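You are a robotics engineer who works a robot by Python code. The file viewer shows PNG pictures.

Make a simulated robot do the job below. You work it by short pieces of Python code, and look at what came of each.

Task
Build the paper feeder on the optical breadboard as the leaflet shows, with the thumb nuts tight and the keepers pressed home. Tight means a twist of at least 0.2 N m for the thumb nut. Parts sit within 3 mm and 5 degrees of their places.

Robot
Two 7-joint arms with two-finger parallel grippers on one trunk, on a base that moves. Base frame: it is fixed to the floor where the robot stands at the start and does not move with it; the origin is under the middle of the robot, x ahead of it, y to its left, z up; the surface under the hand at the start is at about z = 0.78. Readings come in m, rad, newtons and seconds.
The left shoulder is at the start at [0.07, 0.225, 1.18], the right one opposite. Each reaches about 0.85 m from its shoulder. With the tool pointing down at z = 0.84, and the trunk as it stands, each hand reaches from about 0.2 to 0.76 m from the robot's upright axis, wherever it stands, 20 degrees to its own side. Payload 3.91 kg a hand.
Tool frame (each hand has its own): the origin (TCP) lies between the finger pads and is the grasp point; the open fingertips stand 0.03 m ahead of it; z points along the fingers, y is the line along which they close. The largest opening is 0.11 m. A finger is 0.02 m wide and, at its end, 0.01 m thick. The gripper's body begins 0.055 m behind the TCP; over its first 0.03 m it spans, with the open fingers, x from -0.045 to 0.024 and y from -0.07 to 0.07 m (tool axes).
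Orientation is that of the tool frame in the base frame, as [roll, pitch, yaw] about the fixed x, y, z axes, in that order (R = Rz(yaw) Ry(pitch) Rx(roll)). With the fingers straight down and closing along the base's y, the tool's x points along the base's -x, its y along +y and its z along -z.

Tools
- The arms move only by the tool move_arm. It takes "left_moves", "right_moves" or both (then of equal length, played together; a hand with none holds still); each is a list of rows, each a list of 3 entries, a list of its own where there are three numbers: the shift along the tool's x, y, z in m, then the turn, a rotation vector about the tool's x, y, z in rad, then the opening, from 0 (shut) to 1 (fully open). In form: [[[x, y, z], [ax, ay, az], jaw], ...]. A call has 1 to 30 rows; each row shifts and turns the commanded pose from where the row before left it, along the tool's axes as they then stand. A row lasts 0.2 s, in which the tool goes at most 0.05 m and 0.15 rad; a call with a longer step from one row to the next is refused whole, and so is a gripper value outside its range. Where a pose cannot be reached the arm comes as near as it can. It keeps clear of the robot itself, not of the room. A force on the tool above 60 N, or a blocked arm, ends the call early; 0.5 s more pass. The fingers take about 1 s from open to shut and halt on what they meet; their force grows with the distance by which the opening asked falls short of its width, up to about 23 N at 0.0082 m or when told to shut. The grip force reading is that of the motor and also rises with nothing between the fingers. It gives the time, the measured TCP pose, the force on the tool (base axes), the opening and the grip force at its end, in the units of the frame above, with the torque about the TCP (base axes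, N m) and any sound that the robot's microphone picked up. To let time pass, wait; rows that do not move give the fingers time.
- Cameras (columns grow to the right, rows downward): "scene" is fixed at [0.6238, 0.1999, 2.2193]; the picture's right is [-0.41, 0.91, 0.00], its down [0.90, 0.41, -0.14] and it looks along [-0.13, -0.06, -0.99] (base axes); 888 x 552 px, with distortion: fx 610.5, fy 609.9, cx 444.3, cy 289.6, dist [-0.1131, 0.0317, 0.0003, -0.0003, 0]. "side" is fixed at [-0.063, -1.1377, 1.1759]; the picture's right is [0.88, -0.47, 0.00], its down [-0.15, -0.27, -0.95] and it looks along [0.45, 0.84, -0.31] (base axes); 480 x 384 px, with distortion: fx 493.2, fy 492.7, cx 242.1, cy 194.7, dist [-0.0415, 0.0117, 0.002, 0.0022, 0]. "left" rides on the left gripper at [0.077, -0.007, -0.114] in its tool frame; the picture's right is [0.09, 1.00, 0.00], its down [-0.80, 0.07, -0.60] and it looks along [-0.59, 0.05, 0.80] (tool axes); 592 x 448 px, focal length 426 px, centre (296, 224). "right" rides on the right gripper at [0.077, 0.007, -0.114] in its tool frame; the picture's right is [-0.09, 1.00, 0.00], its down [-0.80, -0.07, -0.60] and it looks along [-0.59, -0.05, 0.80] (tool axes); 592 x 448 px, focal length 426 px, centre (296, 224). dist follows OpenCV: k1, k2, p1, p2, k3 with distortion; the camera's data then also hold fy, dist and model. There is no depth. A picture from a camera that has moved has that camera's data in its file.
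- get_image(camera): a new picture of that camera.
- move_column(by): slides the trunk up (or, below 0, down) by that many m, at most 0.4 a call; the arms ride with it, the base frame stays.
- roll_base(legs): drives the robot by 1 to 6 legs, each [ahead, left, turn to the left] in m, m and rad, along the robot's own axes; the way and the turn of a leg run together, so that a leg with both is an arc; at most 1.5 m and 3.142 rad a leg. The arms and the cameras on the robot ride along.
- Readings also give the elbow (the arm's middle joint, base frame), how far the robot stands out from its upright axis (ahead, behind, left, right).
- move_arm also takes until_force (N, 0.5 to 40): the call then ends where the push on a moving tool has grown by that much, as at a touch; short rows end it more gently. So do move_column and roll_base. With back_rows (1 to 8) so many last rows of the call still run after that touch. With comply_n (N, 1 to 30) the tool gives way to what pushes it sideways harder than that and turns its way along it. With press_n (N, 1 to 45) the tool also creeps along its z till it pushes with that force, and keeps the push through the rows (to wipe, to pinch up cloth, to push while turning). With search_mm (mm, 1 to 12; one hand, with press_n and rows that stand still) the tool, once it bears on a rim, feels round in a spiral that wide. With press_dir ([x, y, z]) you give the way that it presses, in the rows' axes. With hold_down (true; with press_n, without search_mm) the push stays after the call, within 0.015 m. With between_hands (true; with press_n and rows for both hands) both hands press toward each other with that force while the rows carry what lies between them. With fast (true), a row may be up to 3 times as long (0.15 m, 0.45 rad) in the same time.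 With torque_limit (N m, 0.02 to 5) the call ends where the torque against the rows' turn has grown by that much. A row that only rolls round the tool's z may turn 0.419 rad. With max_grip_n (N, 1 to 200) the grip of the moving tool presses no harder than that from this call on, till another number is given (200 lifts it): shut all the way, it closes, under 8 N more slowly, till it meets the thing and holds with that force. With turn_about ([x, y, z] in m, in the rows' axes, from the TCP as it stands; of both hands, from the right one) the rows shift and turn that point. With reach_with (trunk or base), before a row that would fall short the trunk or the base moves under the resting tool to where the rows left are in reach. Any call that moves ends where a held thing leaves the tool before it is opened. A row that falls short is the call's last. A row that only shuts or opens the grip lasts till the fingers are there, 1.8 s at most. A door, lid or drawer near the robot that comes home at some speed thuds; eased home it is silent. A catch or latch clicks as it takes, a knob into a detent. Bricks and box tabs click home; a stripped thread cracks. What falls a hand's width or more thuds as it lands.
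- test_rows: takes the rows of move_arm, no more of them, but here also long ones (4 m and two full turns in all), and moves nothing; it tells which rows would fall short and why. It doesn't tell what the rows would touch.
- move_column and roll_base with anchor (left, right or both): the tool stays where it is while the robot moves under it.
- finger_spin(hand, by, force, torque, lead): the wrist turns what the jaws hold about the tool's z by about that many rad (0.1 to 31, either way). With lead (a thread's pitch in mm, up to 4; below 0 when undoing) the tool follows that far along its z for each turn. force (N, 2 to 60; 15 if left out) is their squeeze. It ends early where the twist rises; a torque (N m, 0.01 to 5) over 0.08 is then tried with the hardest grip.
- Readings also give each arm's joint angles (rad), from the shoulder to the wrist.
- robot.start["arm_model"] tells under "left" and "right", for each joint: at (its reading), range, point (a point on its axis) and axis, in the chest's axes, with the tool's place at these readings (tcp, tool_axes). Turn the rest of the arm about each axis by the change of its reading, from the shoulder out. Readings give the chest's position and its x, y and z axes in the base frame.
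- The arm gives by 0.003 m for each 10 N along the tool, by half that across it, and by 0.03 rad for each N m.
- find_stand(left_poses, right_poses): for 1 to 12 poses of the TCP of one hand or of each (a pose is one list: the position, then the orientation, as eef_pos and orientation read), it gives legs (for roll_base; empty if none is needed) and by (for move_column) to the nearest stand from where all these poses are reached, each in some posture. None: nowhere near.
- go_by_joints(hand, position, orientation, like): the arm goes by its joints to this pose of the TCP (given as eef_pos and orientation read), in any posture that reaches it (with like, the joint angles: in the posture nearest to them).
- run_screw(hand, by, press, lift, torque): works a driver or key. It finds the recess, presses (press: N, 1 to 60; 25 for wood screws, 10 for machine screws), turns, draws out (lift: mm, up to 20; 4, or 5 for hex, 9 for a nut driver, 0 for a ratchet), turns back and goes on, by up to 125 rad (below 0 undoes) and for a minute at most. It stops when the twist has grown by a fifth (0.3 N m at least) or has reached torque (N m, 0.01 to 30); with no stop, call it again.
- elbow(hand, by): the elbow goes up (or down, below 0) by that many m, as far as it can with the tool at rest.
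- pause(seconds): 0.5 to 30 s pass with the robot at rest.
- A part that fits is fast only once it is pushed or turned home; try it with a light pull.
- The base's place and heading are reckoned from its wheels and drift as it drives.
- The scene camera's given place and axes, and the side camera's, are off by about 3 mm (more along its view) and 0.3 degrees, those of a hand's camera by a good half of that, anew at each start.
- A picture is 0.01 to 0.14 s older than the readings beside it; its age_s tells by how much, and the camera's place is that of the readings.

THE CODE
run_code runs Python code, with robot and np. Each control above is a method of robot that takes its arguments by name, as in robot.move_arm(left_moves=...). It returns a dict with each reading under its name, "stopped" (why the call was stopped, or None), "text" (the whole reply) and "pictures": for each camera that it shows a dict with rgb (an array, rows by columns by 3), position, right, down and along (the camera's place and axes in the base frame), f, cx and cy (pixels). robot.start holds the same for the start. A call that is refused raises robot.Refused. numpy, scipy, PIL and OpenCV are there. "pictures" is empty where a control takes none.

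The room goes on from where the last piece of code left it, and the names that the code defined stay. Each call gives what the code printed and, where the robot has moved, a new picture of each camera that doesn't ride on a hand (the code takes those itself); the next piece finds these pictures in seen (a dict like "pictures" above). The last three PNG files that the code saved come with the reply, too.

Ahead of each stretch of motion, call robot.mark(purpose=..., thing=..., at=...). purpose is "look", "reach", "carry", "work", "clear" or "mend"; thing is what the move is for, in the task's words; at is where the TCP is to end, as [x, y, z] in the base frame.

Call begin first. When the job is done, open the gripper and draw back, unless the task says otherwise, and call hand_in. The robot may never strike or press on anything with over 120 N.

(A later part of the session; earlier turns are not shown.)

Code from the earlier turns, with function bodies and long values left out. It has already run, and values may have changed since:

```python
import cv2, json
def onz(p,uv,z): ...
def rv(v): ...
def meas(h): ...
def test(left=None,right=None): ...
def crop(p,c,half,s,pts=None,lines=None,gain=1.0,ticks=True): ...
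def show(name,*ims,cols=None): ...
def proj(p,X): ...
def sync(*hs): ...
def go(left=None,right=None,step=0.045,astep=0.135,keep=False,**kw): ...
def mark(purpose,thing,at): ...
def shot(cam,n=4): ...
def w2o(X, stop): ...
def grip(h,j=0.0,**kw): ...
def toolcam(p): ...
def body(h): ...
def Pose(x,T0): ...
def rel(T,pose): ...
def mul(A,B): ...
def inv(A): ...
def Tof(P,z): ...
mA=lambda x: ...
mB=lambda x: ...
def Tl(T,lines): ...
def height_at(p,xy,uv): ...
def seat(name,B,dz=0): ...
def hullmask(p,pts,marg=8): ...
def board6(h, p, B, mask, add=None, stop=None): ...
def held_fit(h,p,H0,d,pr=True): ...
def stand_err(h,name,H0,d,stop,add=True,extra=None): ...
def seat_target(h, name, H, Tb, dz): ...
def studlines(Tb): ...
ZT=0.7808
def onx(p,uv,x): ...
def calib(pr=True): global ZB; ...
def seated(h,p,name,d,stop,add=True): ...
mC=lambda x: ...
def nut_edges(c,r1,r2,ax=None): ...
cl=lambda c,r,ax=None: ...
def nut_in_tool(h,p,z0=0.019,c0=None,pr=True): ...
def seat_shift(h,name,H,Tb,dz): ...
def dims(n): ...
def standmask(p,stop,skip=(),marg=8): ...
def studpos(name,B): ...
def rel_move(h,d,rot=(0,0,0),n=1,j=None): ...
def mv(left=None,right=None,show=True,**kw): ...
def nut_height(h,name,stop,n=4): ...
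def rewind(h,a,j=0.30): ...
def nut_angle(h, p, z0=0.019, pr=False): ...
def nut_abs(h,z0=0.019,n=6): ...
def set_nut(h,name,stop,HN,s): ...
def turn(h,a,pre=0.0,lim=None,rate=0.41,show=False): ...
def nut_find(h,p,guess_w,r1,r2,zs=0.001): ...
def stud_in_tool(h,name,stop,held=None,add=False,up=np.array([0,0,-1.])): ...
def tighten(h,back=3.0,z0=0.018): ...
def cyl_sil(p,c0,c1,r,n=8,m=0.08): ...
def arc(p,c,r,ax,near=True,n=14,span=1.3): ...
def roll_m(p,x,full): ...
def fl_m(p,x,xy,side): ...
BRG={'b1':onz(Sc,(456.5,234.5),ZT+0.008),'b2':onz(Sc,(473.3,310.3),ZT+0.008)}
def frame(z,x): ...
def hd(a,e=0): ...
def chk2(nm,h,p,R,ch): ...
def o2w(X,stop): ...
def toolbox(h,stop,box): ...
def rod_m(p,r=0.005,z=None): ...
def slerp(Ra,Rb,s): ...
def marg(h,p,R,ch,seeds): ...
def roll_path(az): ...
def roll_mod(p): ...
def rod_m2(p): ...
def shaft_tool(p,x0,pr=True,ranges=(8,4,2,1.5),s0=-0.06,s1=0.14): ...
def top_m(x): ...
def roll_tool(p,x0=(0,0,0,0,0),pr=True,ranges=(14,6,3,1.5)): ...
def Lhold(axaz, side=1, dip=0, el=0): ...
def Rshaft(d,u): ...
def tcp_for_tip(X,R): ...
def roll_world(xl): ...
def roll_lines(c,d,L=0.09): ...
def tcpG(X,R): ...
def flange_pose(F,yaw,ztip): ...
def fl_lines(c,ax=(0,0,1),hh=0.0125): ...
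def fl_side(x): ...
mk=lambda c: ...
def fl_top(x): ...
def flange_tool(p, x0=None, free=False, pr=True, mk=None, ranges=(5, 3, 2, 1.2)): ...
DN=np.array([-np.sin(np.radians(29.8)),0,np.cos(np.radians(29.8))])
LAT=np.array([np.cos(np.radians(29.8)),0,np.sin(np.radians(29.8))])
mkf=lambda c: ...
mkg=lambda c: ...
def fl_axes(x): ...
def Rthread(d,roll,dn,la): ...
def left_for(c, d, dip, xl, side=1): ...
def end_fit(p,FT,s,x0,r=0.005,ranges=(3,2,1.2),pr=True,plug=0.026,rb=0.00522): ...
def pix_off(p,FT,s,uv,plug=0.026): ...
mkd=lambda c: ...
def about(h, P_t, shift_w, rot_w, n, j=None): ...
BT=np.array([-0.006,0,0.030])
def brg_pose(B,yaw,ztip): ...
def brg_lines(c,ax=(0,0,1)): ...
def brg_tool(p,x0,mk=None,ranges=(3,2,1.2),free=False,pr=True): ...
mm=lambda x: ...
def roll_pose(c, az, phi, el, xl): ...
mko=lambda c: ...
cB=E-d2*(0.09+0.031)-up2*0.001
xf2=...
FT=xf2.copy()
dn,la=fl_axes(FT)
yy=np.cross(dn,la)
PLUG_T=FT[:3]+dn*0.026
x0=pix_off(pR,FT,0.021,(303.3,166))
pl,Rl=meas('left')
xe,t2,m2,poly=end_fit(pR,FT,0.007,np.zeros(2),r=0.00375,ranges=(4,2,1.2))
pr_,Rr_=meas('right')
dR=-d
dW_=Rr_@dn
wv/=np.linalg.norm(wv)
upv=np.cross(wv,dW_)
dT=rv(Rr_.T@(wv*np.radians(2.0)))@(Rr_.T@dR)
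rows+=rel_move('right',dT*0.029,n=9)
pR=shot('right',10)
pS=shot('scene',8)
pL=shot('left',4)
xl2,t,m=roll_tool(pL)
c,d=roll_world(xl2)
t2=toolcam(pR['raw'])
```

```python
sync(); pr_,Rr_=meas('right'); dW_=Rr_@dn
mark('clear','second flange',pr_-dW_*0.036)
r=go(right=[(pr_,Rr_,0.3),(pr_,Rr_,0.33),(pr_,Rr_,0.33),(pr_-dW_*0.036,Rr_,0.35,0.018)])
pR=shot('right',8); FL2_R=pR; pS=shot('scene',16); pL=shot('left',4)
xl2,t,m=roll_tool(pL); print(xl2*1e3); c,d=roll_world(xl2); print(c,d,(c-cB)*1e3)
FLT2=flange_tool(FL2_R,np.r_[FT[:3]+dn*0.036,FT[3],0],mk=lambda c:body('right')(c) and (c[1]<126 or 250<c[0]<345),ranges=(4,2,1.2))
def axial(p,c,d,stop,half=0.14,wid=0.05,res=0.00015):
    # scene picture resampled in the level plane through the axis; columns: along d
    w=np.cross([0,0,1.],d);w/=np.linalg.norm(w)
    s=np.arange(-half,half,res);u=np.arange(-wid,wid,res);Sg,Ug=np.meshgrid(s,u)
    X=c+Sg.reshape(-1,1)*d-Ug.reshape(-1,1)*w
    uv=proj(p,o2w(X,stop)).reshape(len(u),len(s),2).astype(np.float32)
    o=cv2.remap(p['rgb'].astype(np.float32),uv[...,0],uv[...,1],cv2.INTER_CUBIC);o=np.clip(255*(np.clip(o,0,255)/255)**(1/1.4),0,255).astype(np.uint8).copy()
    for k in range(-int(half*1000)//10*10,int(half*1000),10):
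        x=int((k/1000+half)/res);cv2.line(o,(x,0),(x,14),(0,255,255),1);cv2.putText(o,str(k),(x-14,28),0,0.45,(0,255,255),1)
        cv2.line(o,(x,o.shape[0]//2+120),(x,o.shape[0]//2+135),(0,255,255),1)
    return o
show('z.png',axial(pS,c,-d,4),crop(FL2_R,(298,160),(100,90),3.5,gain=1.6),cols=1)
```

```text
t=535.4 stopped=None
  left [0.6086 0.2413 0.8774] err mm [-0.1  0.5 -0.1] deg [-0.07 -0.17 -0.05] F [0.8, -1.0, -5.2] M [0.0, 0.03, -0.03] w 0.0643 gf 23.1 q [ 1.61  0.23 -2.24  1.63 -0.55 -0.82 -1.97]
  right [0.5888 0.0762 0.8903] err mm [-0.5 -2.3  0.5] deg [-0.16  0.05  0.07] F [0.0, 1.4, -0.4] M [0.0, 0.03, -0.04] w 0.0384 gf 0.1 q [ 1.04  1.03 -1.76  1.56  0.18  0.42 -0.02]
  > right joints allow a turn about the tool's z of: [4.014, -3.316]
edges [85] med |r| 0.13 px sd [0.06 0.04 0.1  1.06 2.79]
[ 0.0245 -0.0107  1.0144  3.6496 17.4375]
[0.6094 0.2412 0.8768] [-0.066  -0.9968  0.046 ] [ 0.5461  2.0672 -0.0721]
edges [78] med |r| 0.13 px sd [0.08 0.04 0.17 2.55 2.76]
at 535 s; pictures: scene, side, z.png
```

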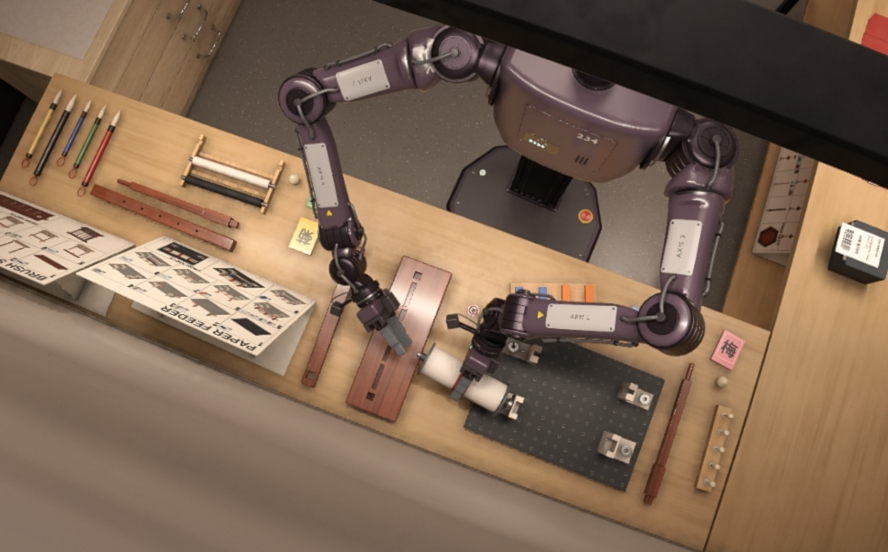

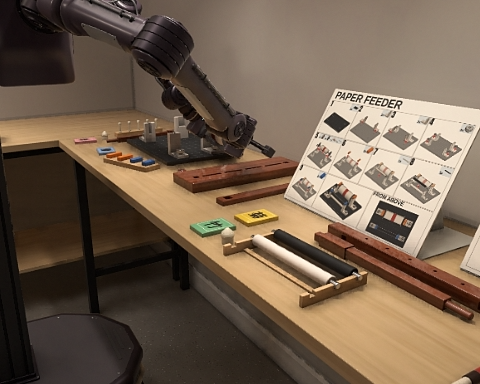

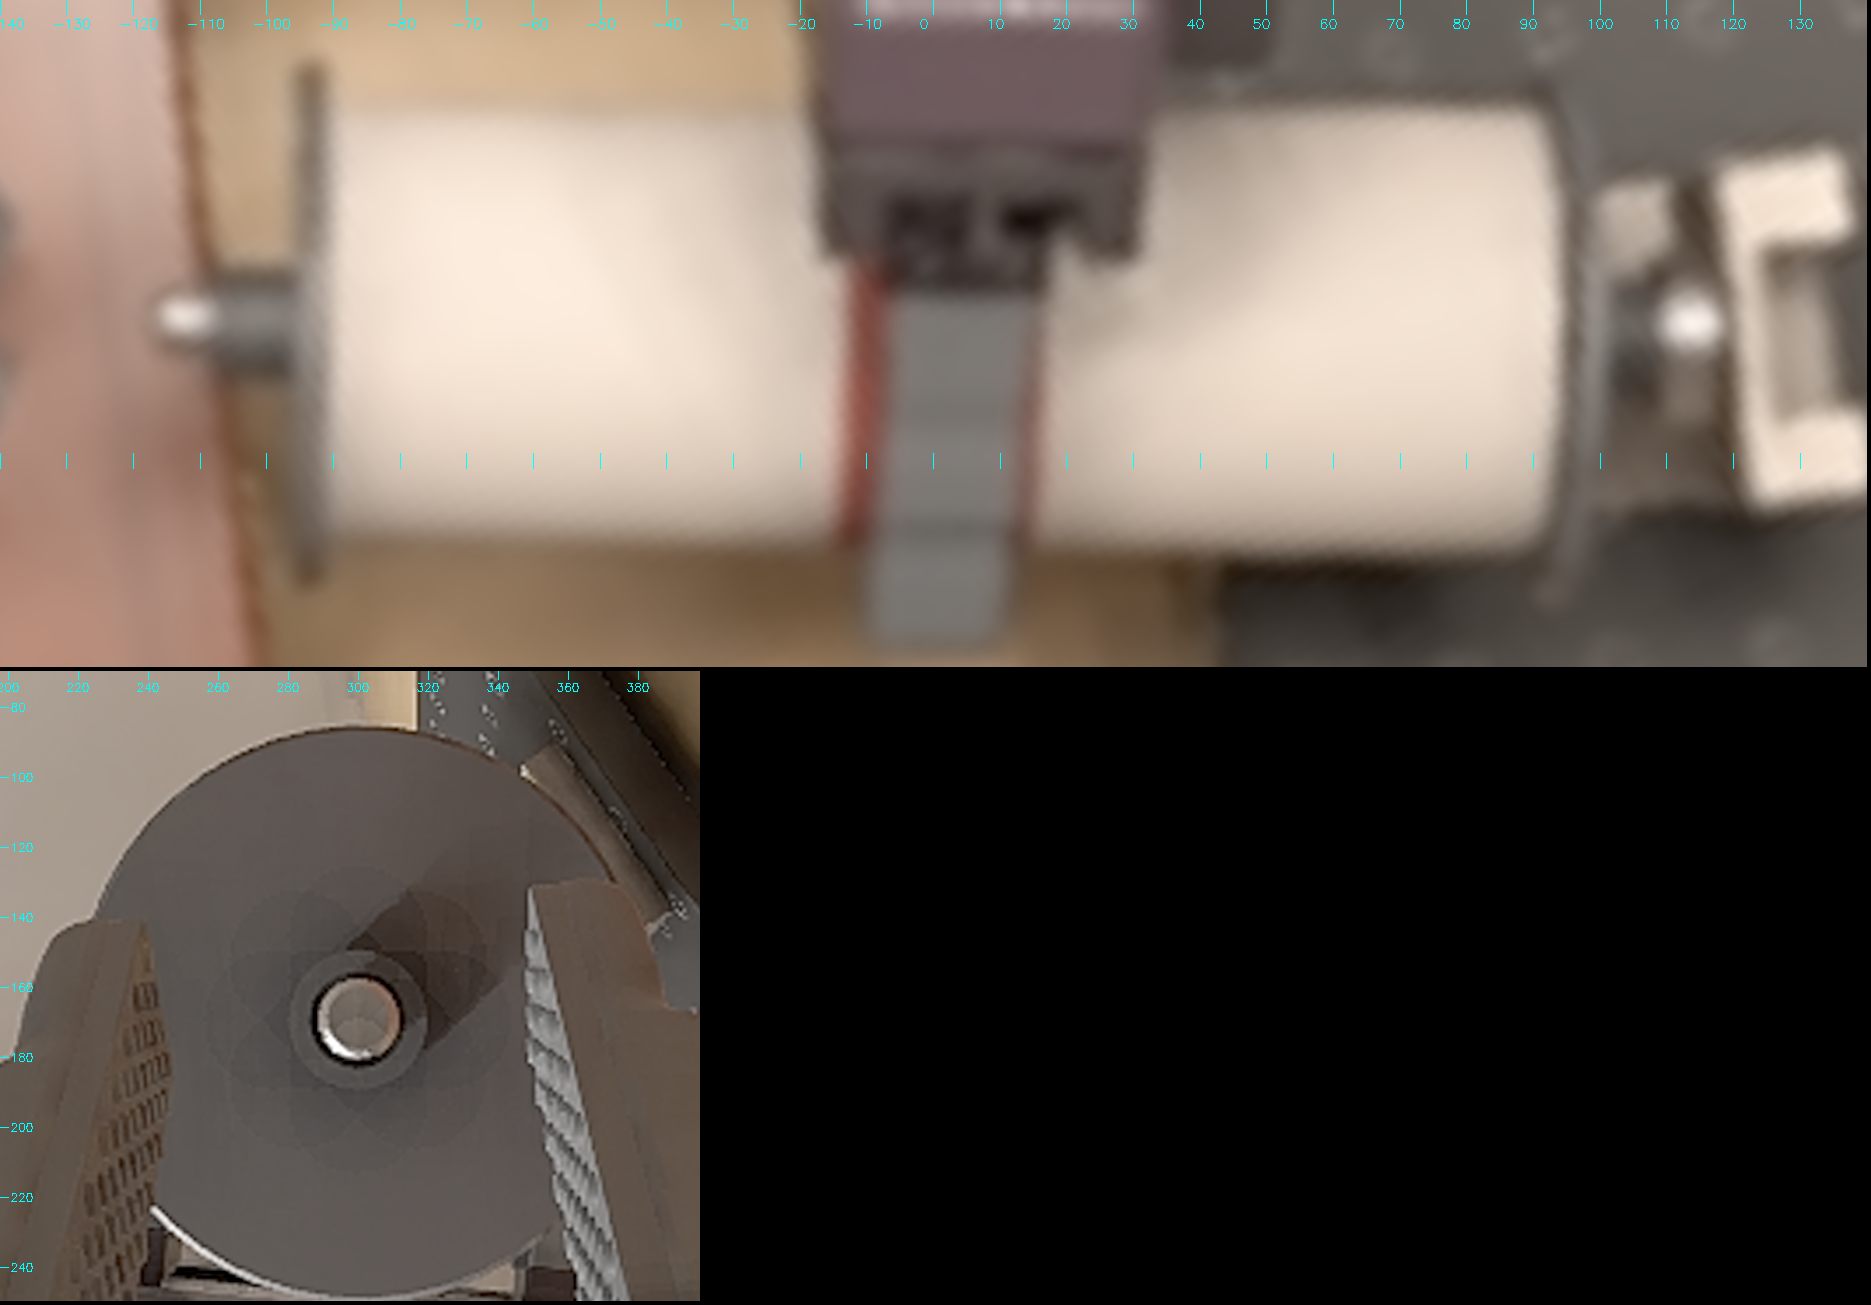

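```python
xl=xl2.copy(); cK,dK=c.copy(),d.copy()
b2=w2o(BRG['b2'],4)+[0.001,-0.001,0]
p_,R_=brg_pose(b2,215,ZT+0.003)
sync(); pr_,Rr_=meas('right'); pl,Rl=meas('left')
def spin(ang,back):
    Rq=rv(dK*np.radians(ang)); return cK+dK*back+Rq@(pl-cK),Rq@Rl
print(spin(50,0)[1][:,2],spin(-50,0)[1][:,2])
sg=50 if spin(50,0)[1][2,2]<spin(-50,0)[1][2,2] else -50
WL=[(*spin(sg*0.1,0.004),0,0.002),(*spin(sg,0.004),0)]
WR=[(np.array([0.49,0.08,0.90]),slerp(Rr_,R_,0.5),0.4),(np.array([0.445,0.15,0.88]),slerp(Rr_,R_,0.9),0.42),(p_+[0,0,0.035],R_,0.42,0.03)]
mark('reach','second bearing',p_)
rr=test(left=WL,right=WR+[(p_,R_,0.4)])
if 'every row' in rr['text']:
    r=go(left=WL,right=WR)
    pR=shot('right',8); pS=shot('scene',12); pL=shot('left',4)
    xl2,t,m=roll_tool(pL); print(xl2*1e3); c,d=roll_world(xl2); print(c,d,(c-cK)*1e3)
    show('z.png',axial(pS,c,-d,4),crop(pR,(298,166),(50,50),6,lines=brg_lines(b2),gain=1.2),cols=1)
```

```text
[ 0.9813 -0.0743  0.1776] [-0.0008 -0.0635 -0.998 ]
every row is in reach
t=540.0 stopped=None
  left [0.6097 0.2379 0.8781] err mm [0.6 0.6 0.1] deg [ 0.02 -0.14  0.03] F [1.2, -0.6, -4.5] M [-0.03, 0.01, -0.02] w 0.0643 gf 23.1 q [ 1.59 -0.   -2.05  0.94 -1.13  0.32 -2.21]
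  right [0.4445 0.1953 0.8457] err mm [ 0.   2.9 -2.1] deg [ 0.23 -0.11 -0.2 ] F [0.4, -0.5, 0.0] M [0.0, 0.02, -0.01] w 0.0467 gf 0.2 q [ 1.46  0.59 -2.05  2.04 -0.65 -0.66 -0.99]
  > left joints allow a turn about the tool's z of: [1.222, -5.585]
  > right joints allow a turn about the tool's z of: [6.283, -2.269]
edges [84] med |r| 0.15 px sd [0.06 0.04 0.11 1.12 2.84]
[-0.184   0.1175  1.236   2.1223 20.1853]
[0.6096 0.238  0.8769] [-0.0641 -0.997   0.0428] [ 0.2169 -3.1642  0.0923]
at 540 s; pictures: scene, side, z.png
```

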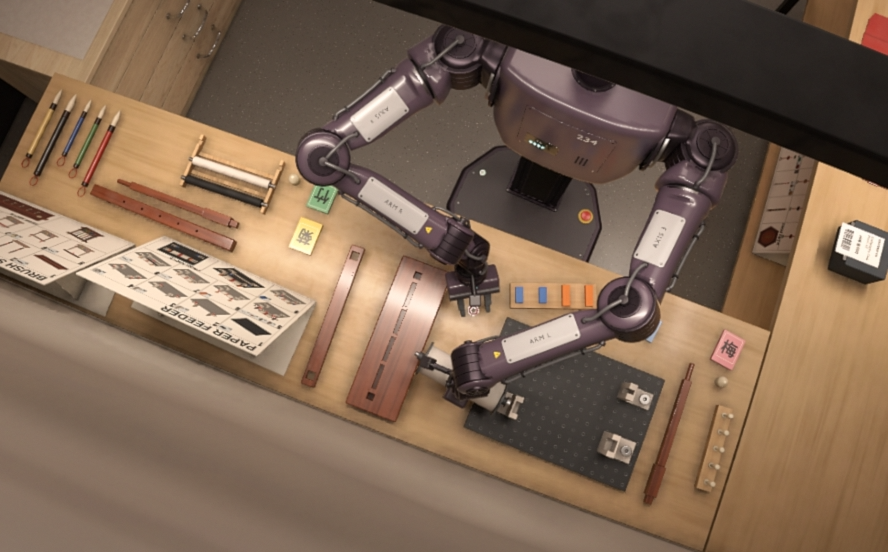

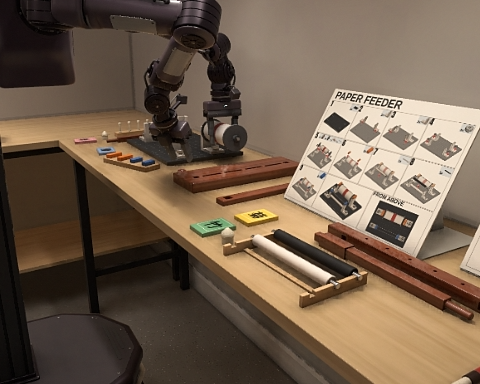

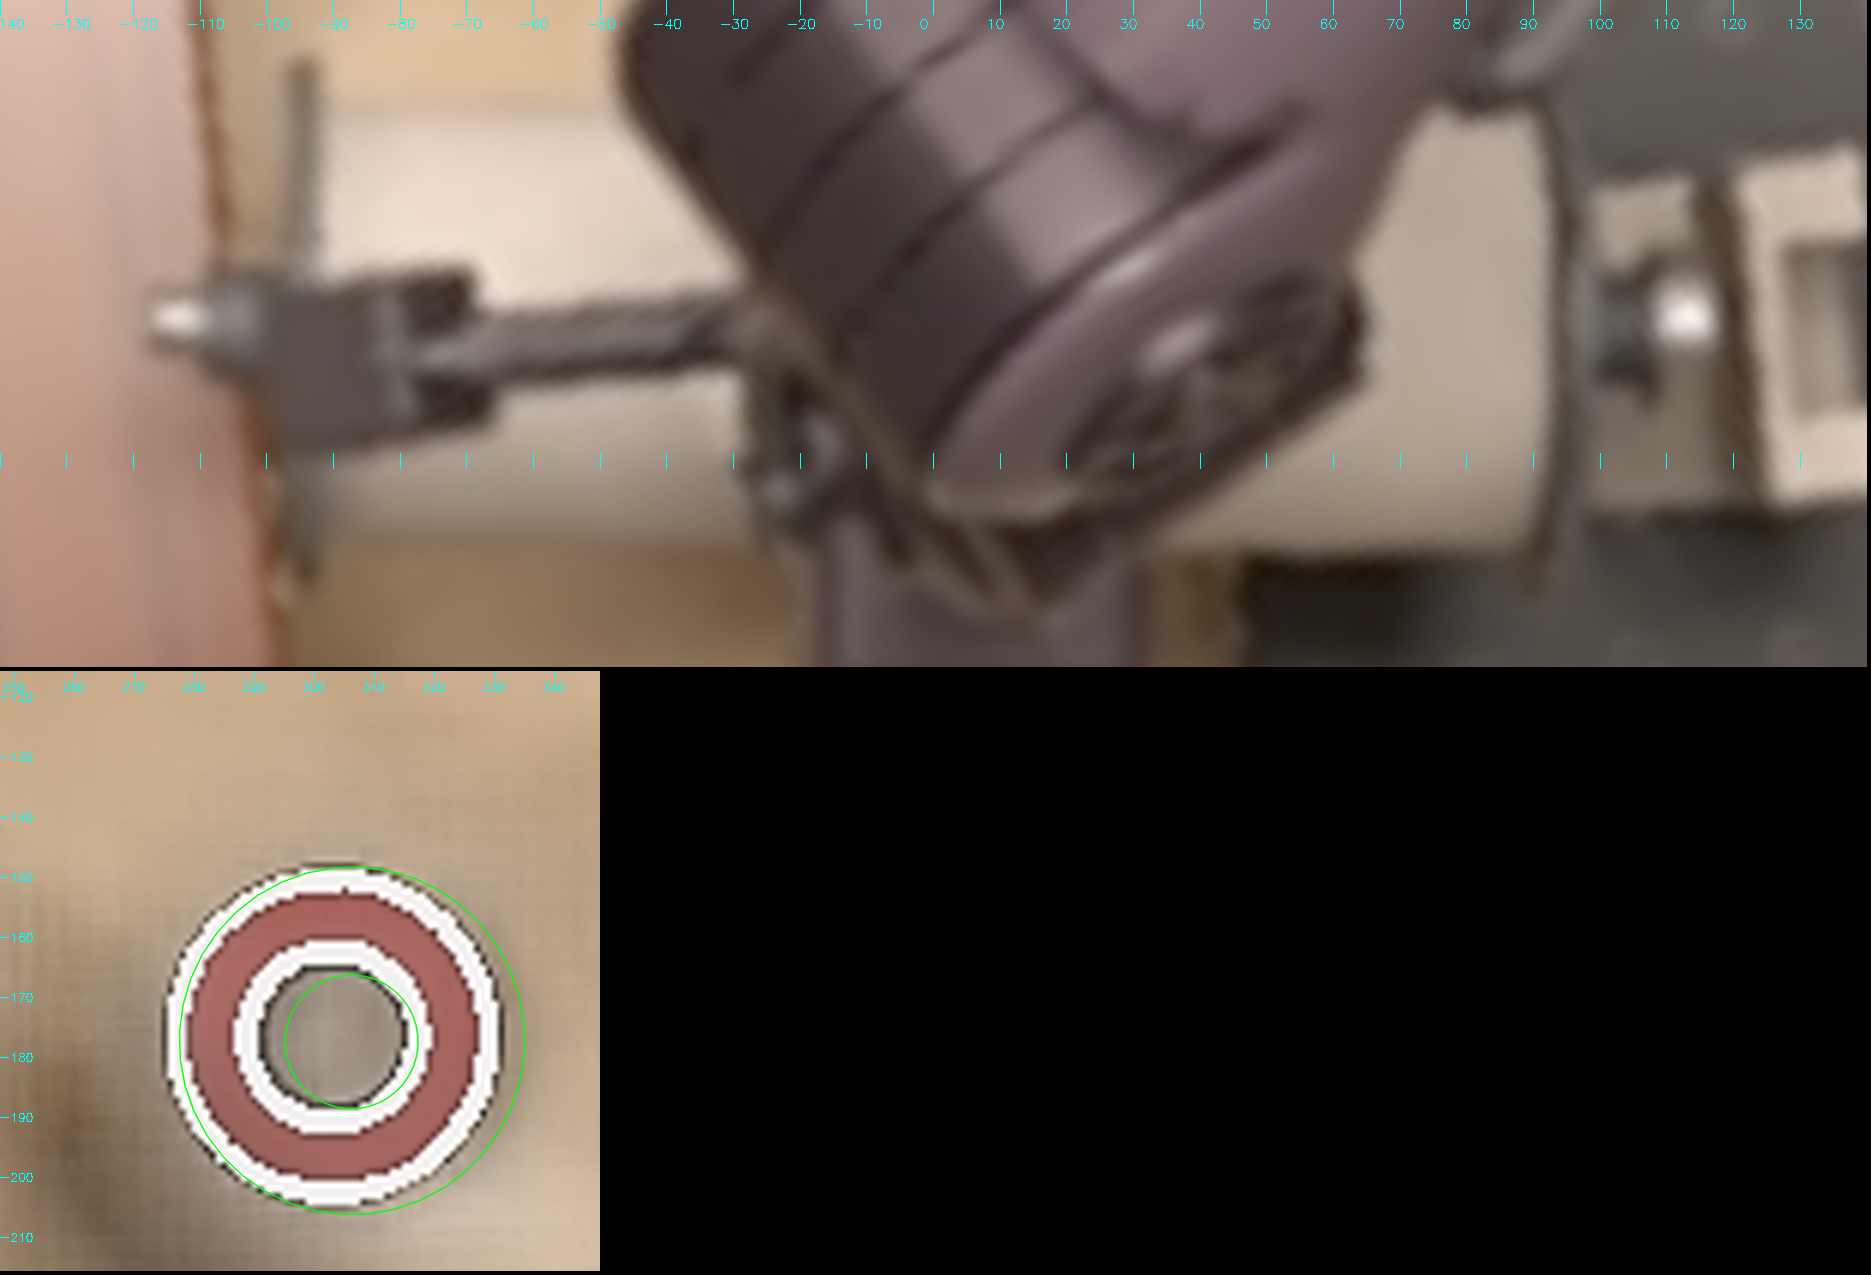

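```python
pr_,Rr_=meas('right')
B2=onz(pR,(303.0,176.5),ZT+0.008); print(B2)
p_,R_=brg_pose(B2,215,ZT+0.007)
r=go(right=[(p_+[0,0,0.012],R_,0.40,0.014),(p_,R_,0.38,0.006)],show=False)
r=mv(right=rel_move('right',DN*0.010,n=6),until_force=2.5)
pR=shot('right',8); pr_,Rr_=meas('right')
print('BT height',(pr_+Rr_@BT)[2]-ZT)
xb,t2,m2=brg_tool(pR,np.r_[Rr_.T@(B2-pr_),np.radians(29.8),0],ranges=(5,3,1.5)); e=xb[:3]-BT; print(xb*1e3,e@DN,e@LAT,e[1])
show('z.png',crop(t2,(298,168),(70,60),6,pts=list(m2(xb)[0])))
```

```text
[0.452  0.1994 0.7888]
t=543.4 stopped=stopped in row 6 (right hand): the force on the tool changed by as much as was asked; the commanded pose now lies on the row's line, as far along as the tool got
  left [0.6097 0.2379 0.8778] err mm [ 0.   0.  -0.3] deg [0. 0. 0.] F [0.2, -1.2, -4.0] M [-0.01, 0.0, -0.01] w 0.0643 gf 23.0 q [ 1.59 -0.   -2.05  0.93 -1.12  0.32 -2.21]
  right [0.4437 0.1929 0.8106] err mm [-0.6 -1.2  3.1] deg [0.14 0.17 0.12] F [0.8, 0.6, 0.7] M [-0.03, -0.02, 0.0] w 0.0417 gf 0.0 q [ 1.4   0.56 -2.12  1.96 -0.52 -0.67 -1.09]
  > right joints allow a turn about the tool's z of: [6.283, -2.269]
  > stopped in row 6 (right hand): the force on the tool changed by as much as was asked; the commanded pose now lies on the row's line, as far along as the tool got
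BT height 0.0007746269152417717
edges [84] med |r| 0.09 px sd [0.13 0.02 0.22 3.   3.  ]
[ -2.632    0.2941  24.1289 520.0413  -0.0682] -0.0067685963745888235 4.862394350393338e-06 0.0002941202390572795
at 543 s; pictures: scene, side, z.png
```

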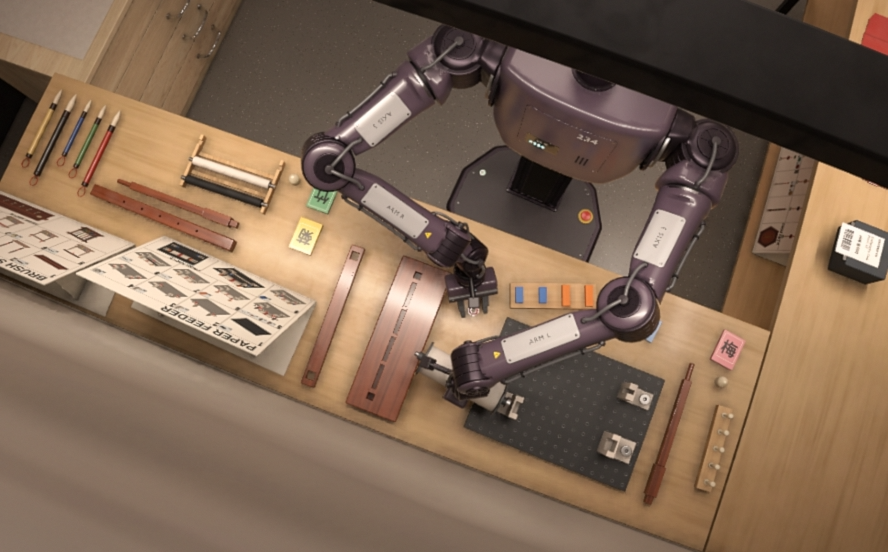

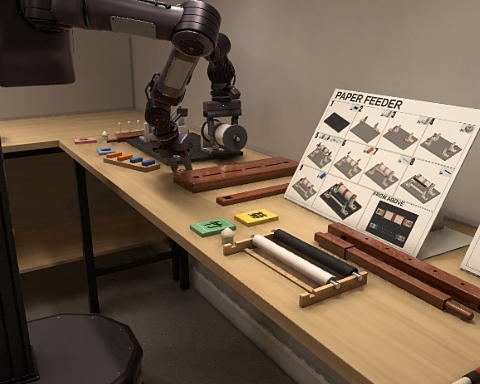

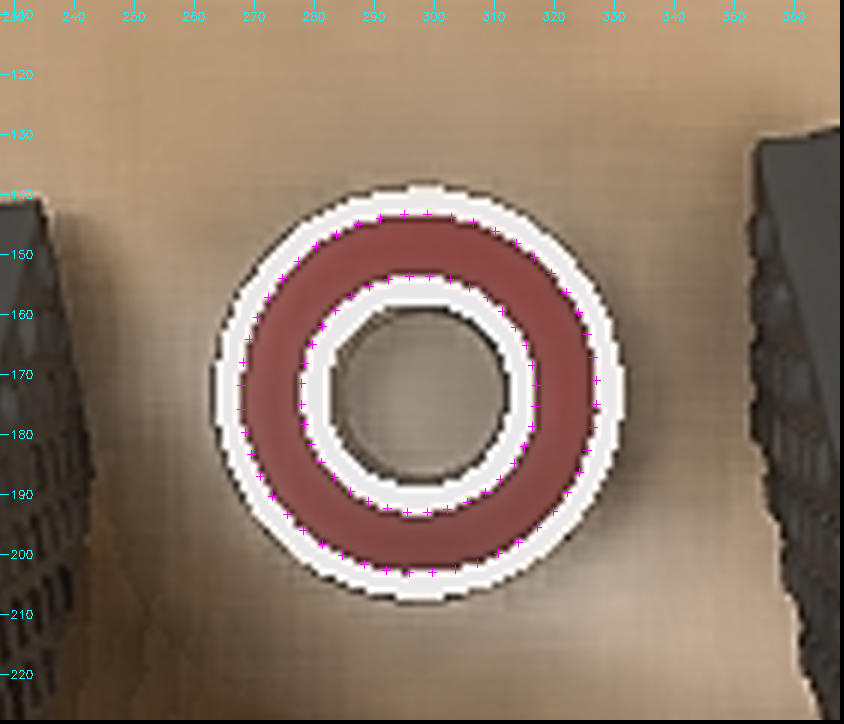

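```python
r=mv(right=[[list(-DN*0.0003),[0,0,0],0.29],[[0,0,0],[0,0,0],0.0]],show=False)
xF,tF,mF=FLT2; pT,RTo=FL2_R['raw']['tool']; dnF,laF=fl_axes(xF)
SE=pT+RTo@(xF[:3]-dnF*0.0216); print('shaft end',SE, RTo@dnF, c+d*0.1163)
dS=-d
BTP=np.r_[xb[:3],np.radians(29.8),0]; dnb,lab=fl_axes(BTP)
RT2=Rthread(dS,30,dnb,lab); BF_T=BTP[:3]+dnb*0.008
pt=SE-dS*0.012-RT2@BF_T+[0.002,0,0]
sync(); pr_,Rr_=meas('right'); pl,Rl=meas('left')
mark('carry','second bearing onto the shaft',SE+dS*0.01-RT2@BF_T)
WR=[(pr_+[0,0,0.012],Rr_,0,0.012),(pr_+[0.0,-0.015,0.055],slerp(Rr_,RT2,0.08),0),(np.array([0.49,0.075,0.895]),slerp(Rr_,RT2,0.55),0),(pt-dS*0.025,RT2,0,0.035),(pt,RT2,0,0.012)]
WL=[(pl+dS*0.0045,Rl,0,0.0015)]
rr=test(left=WL,right=WR)
if 'every row' in rr['text']:
    r=go(left=WL,right=WR)
    pR=shot('right',10); pS=shot('scene',12); pL=shot('left',4)
    xl2,t,m=roll_tool(pL); print(xl2*1e3); c,d=roll_world(xl2); print(c,d,(c-cK)*1e3)
    xb2,t2,m2=brg_tool(pR,BTP); print(xb2*1e3)
    show('z.png',axial(pS,c,-d,4),crop(t2,(298,172),(36,36),10,pts=list(m2(xb2)[0]),gain=1.5),cols=1)
```

```text
shaft end [0.6017 0.1238 0.8817] [ 0.0685  0.9964 -0.0509] [0.6021 0.1221 0.8818]
every row is in reach
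t=548.9 stopped=None
  left [0.6105 0.2424 0.8781] err mm [0.5 0.  0.2] deg [0. 0. 0.] F [-0.9, -0.3, -4.7] M [-0.02, 0.0, 0.04] w 0.0643 gf 22.9 q [ 1.6   0.01 -2.05  0.95 -1.13  0.32 -2.21]
  right [0.5924 0.0843 0.8897] err mm [-0.4  1.9  1.1] deg [-0.16 -0.16  0.13] F [-0.1, -0.1, 0.0] M [0.0, 0.01, 0.01] w 0.0246 gf 23.4 q [ 1.05  1.01 -1.75  1.56  0.18  0.41 -0.  ]
  > left joints allow a turn about the tool's z of: [1.222, -5.585]
  > right joints allow a turn about the tool's z of: [4.014, -3.316]
edges [84] med |r| 0.14 px sd [0.07 0.04 0.11 1.19 2.97]
[-0.1978  0.1237  1.2494  1.9448 20.0205]
[0.6104 0.2425 0.8768] [-0.0639 -0.997   0.043 ] [1.0115 1.3491 0.078 ]
edges [84] med |r| 0.34 px sd [0.16 0.03 0.29 3.   3.  ]
[ -1.9508   0.0731  23.7891 520.0517  -0.0218]
at 549 s; pictures: scene, side, z.png
```

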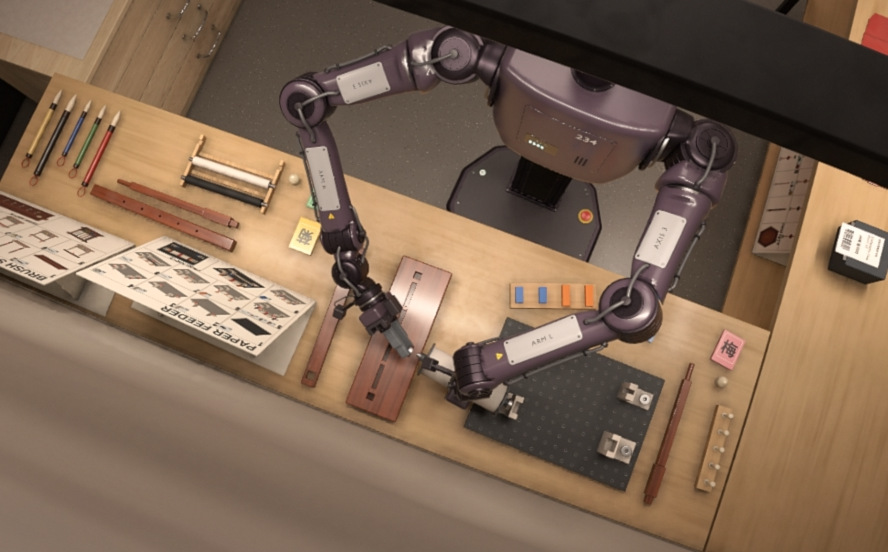

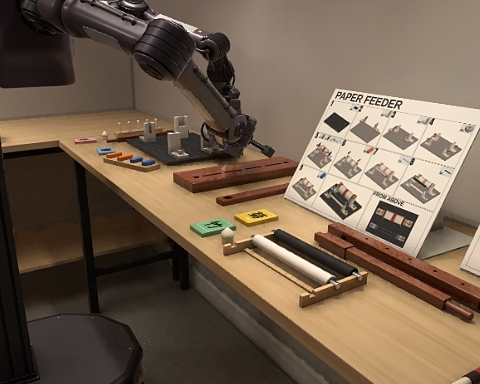

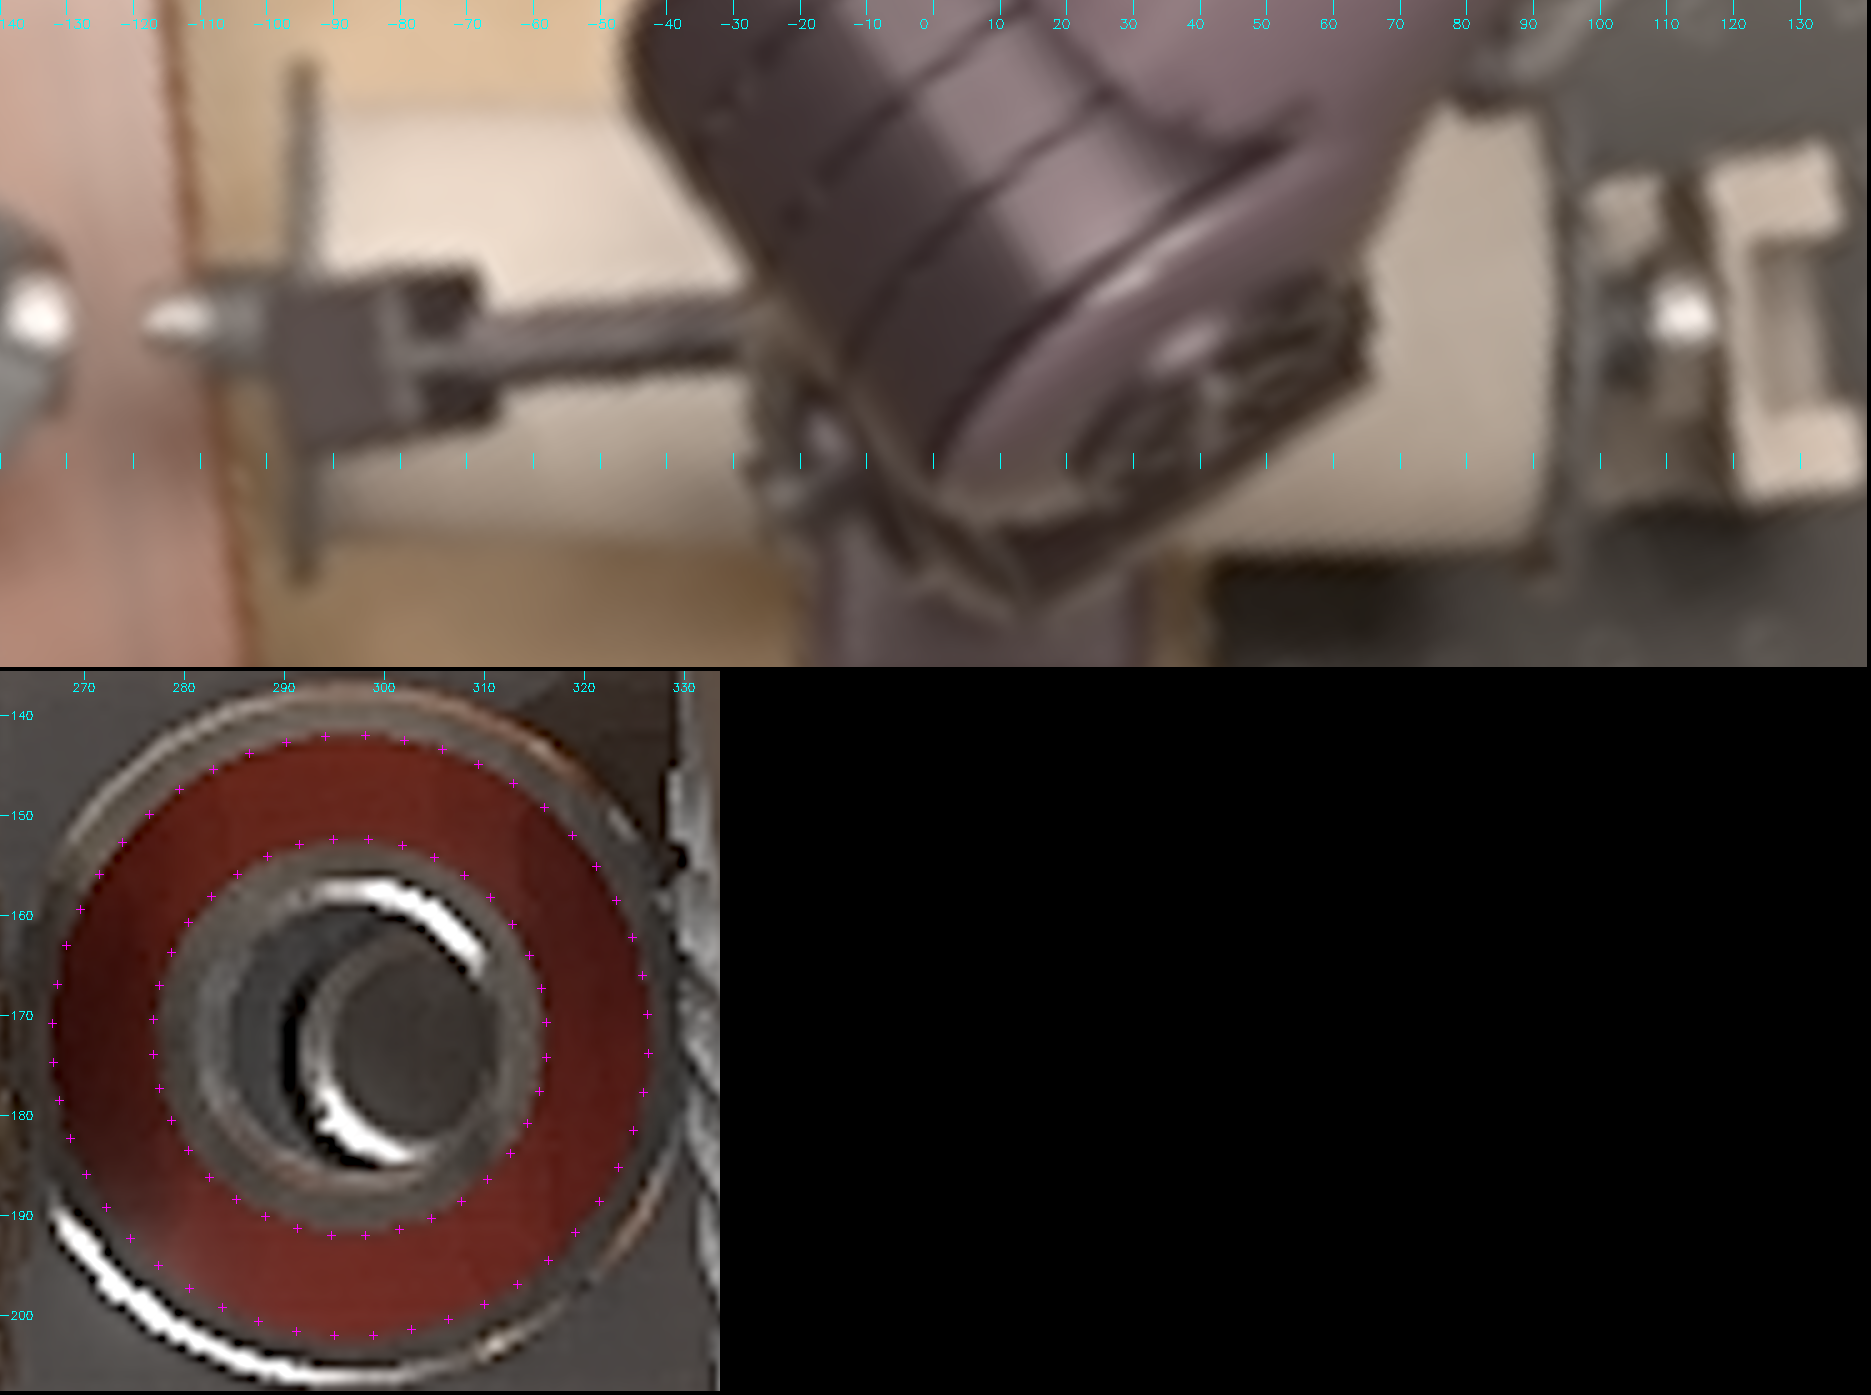

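```python
BTP=xb2.copy(); dnb,lab=fl_axes(BTP); yb=np.cross(dnb,lab)
x0=pix_off(pR,BTP,0.011,(303.7,173),plug=0.008)
xe,t2,m2,poly=end_fit(pR,BTP,0.011,x0,r=0.00375,ranges=(2,1.2),plug=0.008,rb=0.005); print(x0*1e3,xe*1e3)
r=mv(right=rel_move('right',dnb*0.007+lab*xe[0]+yb*xe[1],n=3))
pR=shot('right',10)
xe,t2,m2,poly=end_fit(pR,BTP,0.004,np.zeros(2),r=0.00375,ranges=(4,2,1.2),plug=0.008,rb=0.005); print(xe*1e3)
show('z.png',crop(t2,(298,172),(22,22),14,pts=list(m2(xe)[0]),lines=[m2(np.zeros(2))[0]],gain=1.6))
```

```text
edges [23] med |r| 0.09 px sd [0.05 0.04]
[-0.4095  2.1021] [-0.5883  2.0579]
t=550.0 stopped=None
  left [0.6105 0.2424 0.8781] err mm [0. 0. 0.] deg [0. 0. 0.] F [-0.5, -0.5, -4.2] M [-0.04, -0.02, -0.02] w 0.0643 gf 22.1 q [ 1.6   0.01 -2.05  0.95 -1.13  0.32 -2.21]
  right [0.5914 0.0902 0.8885] err mm [ 0.1 -1.1  0.6] deg [0. 0. 0.] F [-0.1, 0.5, -0.4] M [0.01, 0.01, 0.03] w 0.0246 gf 22.6 q [ 1.04  1.   -1.75  1.56  0.18  0.4  -0.01]
  > right joints allow a turn about the tool's z of: [4.014, -3.316]
edges [48] med |r| 0.13 px sd [0.04 0.03]
[-0.1112 -0.339 ]
at 550 s; pictures: scene, side, z.png
```

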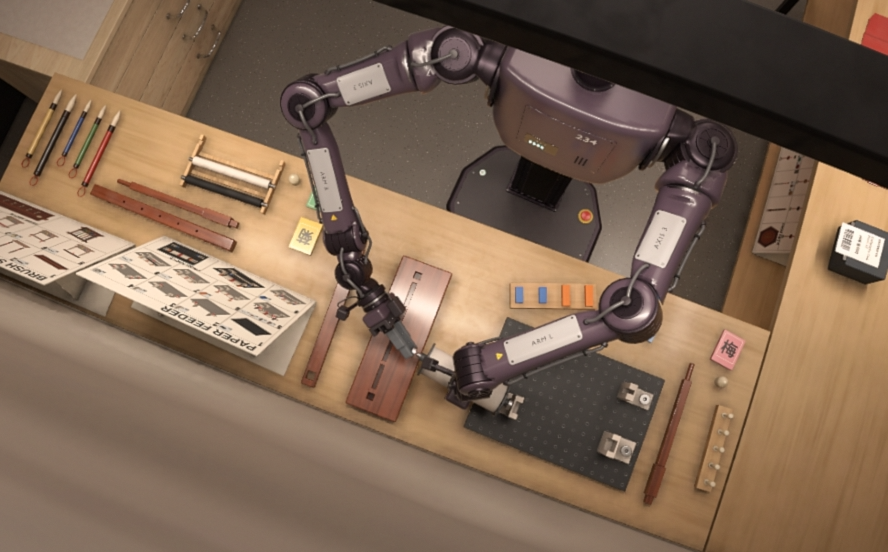

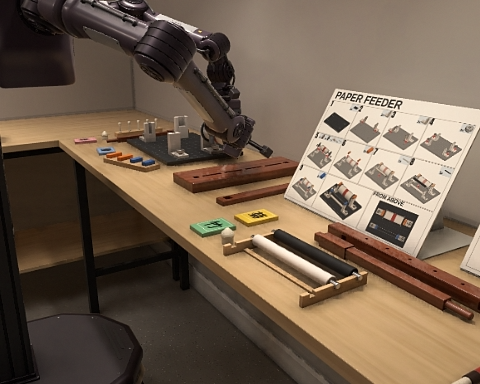

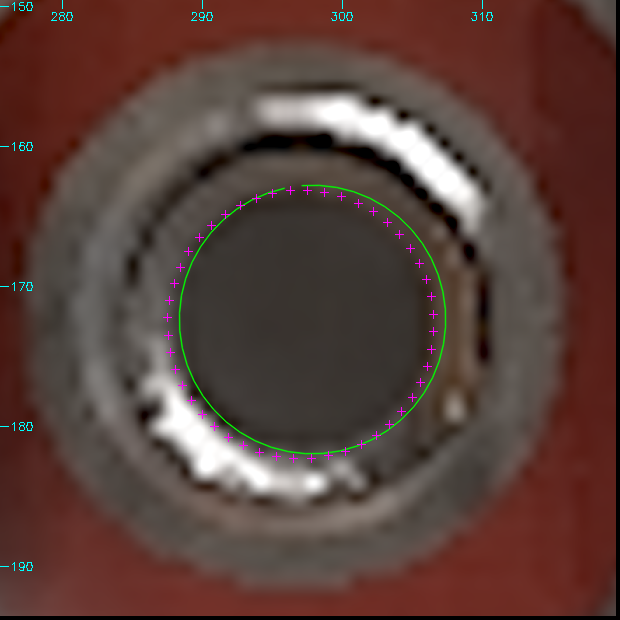

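```python
p0=meas('right')[0]
mark('work','second bearing onto the shaft',p0+dS*0.014)
r=mv(right=rel_move('right',dnb*0.012,n=4)+rel_move('right',dnb*0.0045,n=4),until_force=2.5)
print('went',(meas('right')[0]-p0)@dS)
pR=shot('right',10); pS=shot('scene',12); pL=shot('left',4)
xl2,t,m=roll_tool(pL); print(xl2*1e3); c,d=roll_world(xl2); print(c,d,(c-cK)*1e3)
xb3,t2,m2=brg_tool(pR,BTP); print(xb3*1e3)
show('z.png',axial(pS,c,-d,4),crop(t2,(298,172),(36,36),8,gain=1.5),cols=1)
```

```text
t=552.2 stopped=stopped in row 8 (right hand): the force on the tool changed by as much as was asked; the commanded pose now lies on the row's line, as far along as the tool got
  left [0.6104 0.2425 0.8779] err mm [-0.1  0.1 -0.2] deg [ 0.17 -0.01 -0.  ] F [0.5, -0.3, -5.2] M [0.04, -0.01, 0.04] w 0.0643 gf 23.3 q [ 1.6   0.01 -2.05  0.95 -1.13  0.32 -2.21]
  right [0.5922 0.1042 0.8877] err mm [-0.2 -2.5 -0. ] deg [ 0.04 -0.03 -0.02] F [-0.3, -0.8, 0.7] M [-0.02, 0.02, 0.0] w 0.0246 gf 22.5 q [ 1.03  0.97 -1.74  1.57  0.18  0.37 -0.01]
  > right joints allow a turn about the tool's z of: [4.189, -3.316]
  > stopped in row 8 (right hand): the force on the tool changed by as much as was asked; the commanded pose now lies on the row's line, as far along as the tool got
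went 0.014043870895823492
edges [84] med |r| 0.14 px sd [0.06 0.04 0.11 1.12 2.92]
[-0.1872  0.1354  1.2653  1.4916 19.4302]
[0.6103 0.2426 0.8766] [-0.0635 -0.9972  0.0406] [ 0.8995  1.4421 -0.1369]
edges [83] med |r| 0.34 px sd [0.15 0.03 0.28 3.   3.  ]
[ -1.9846   0.079   23.8594 519.9892  -0.0273]
at 552 s; pictures: scene, side, z.png
```

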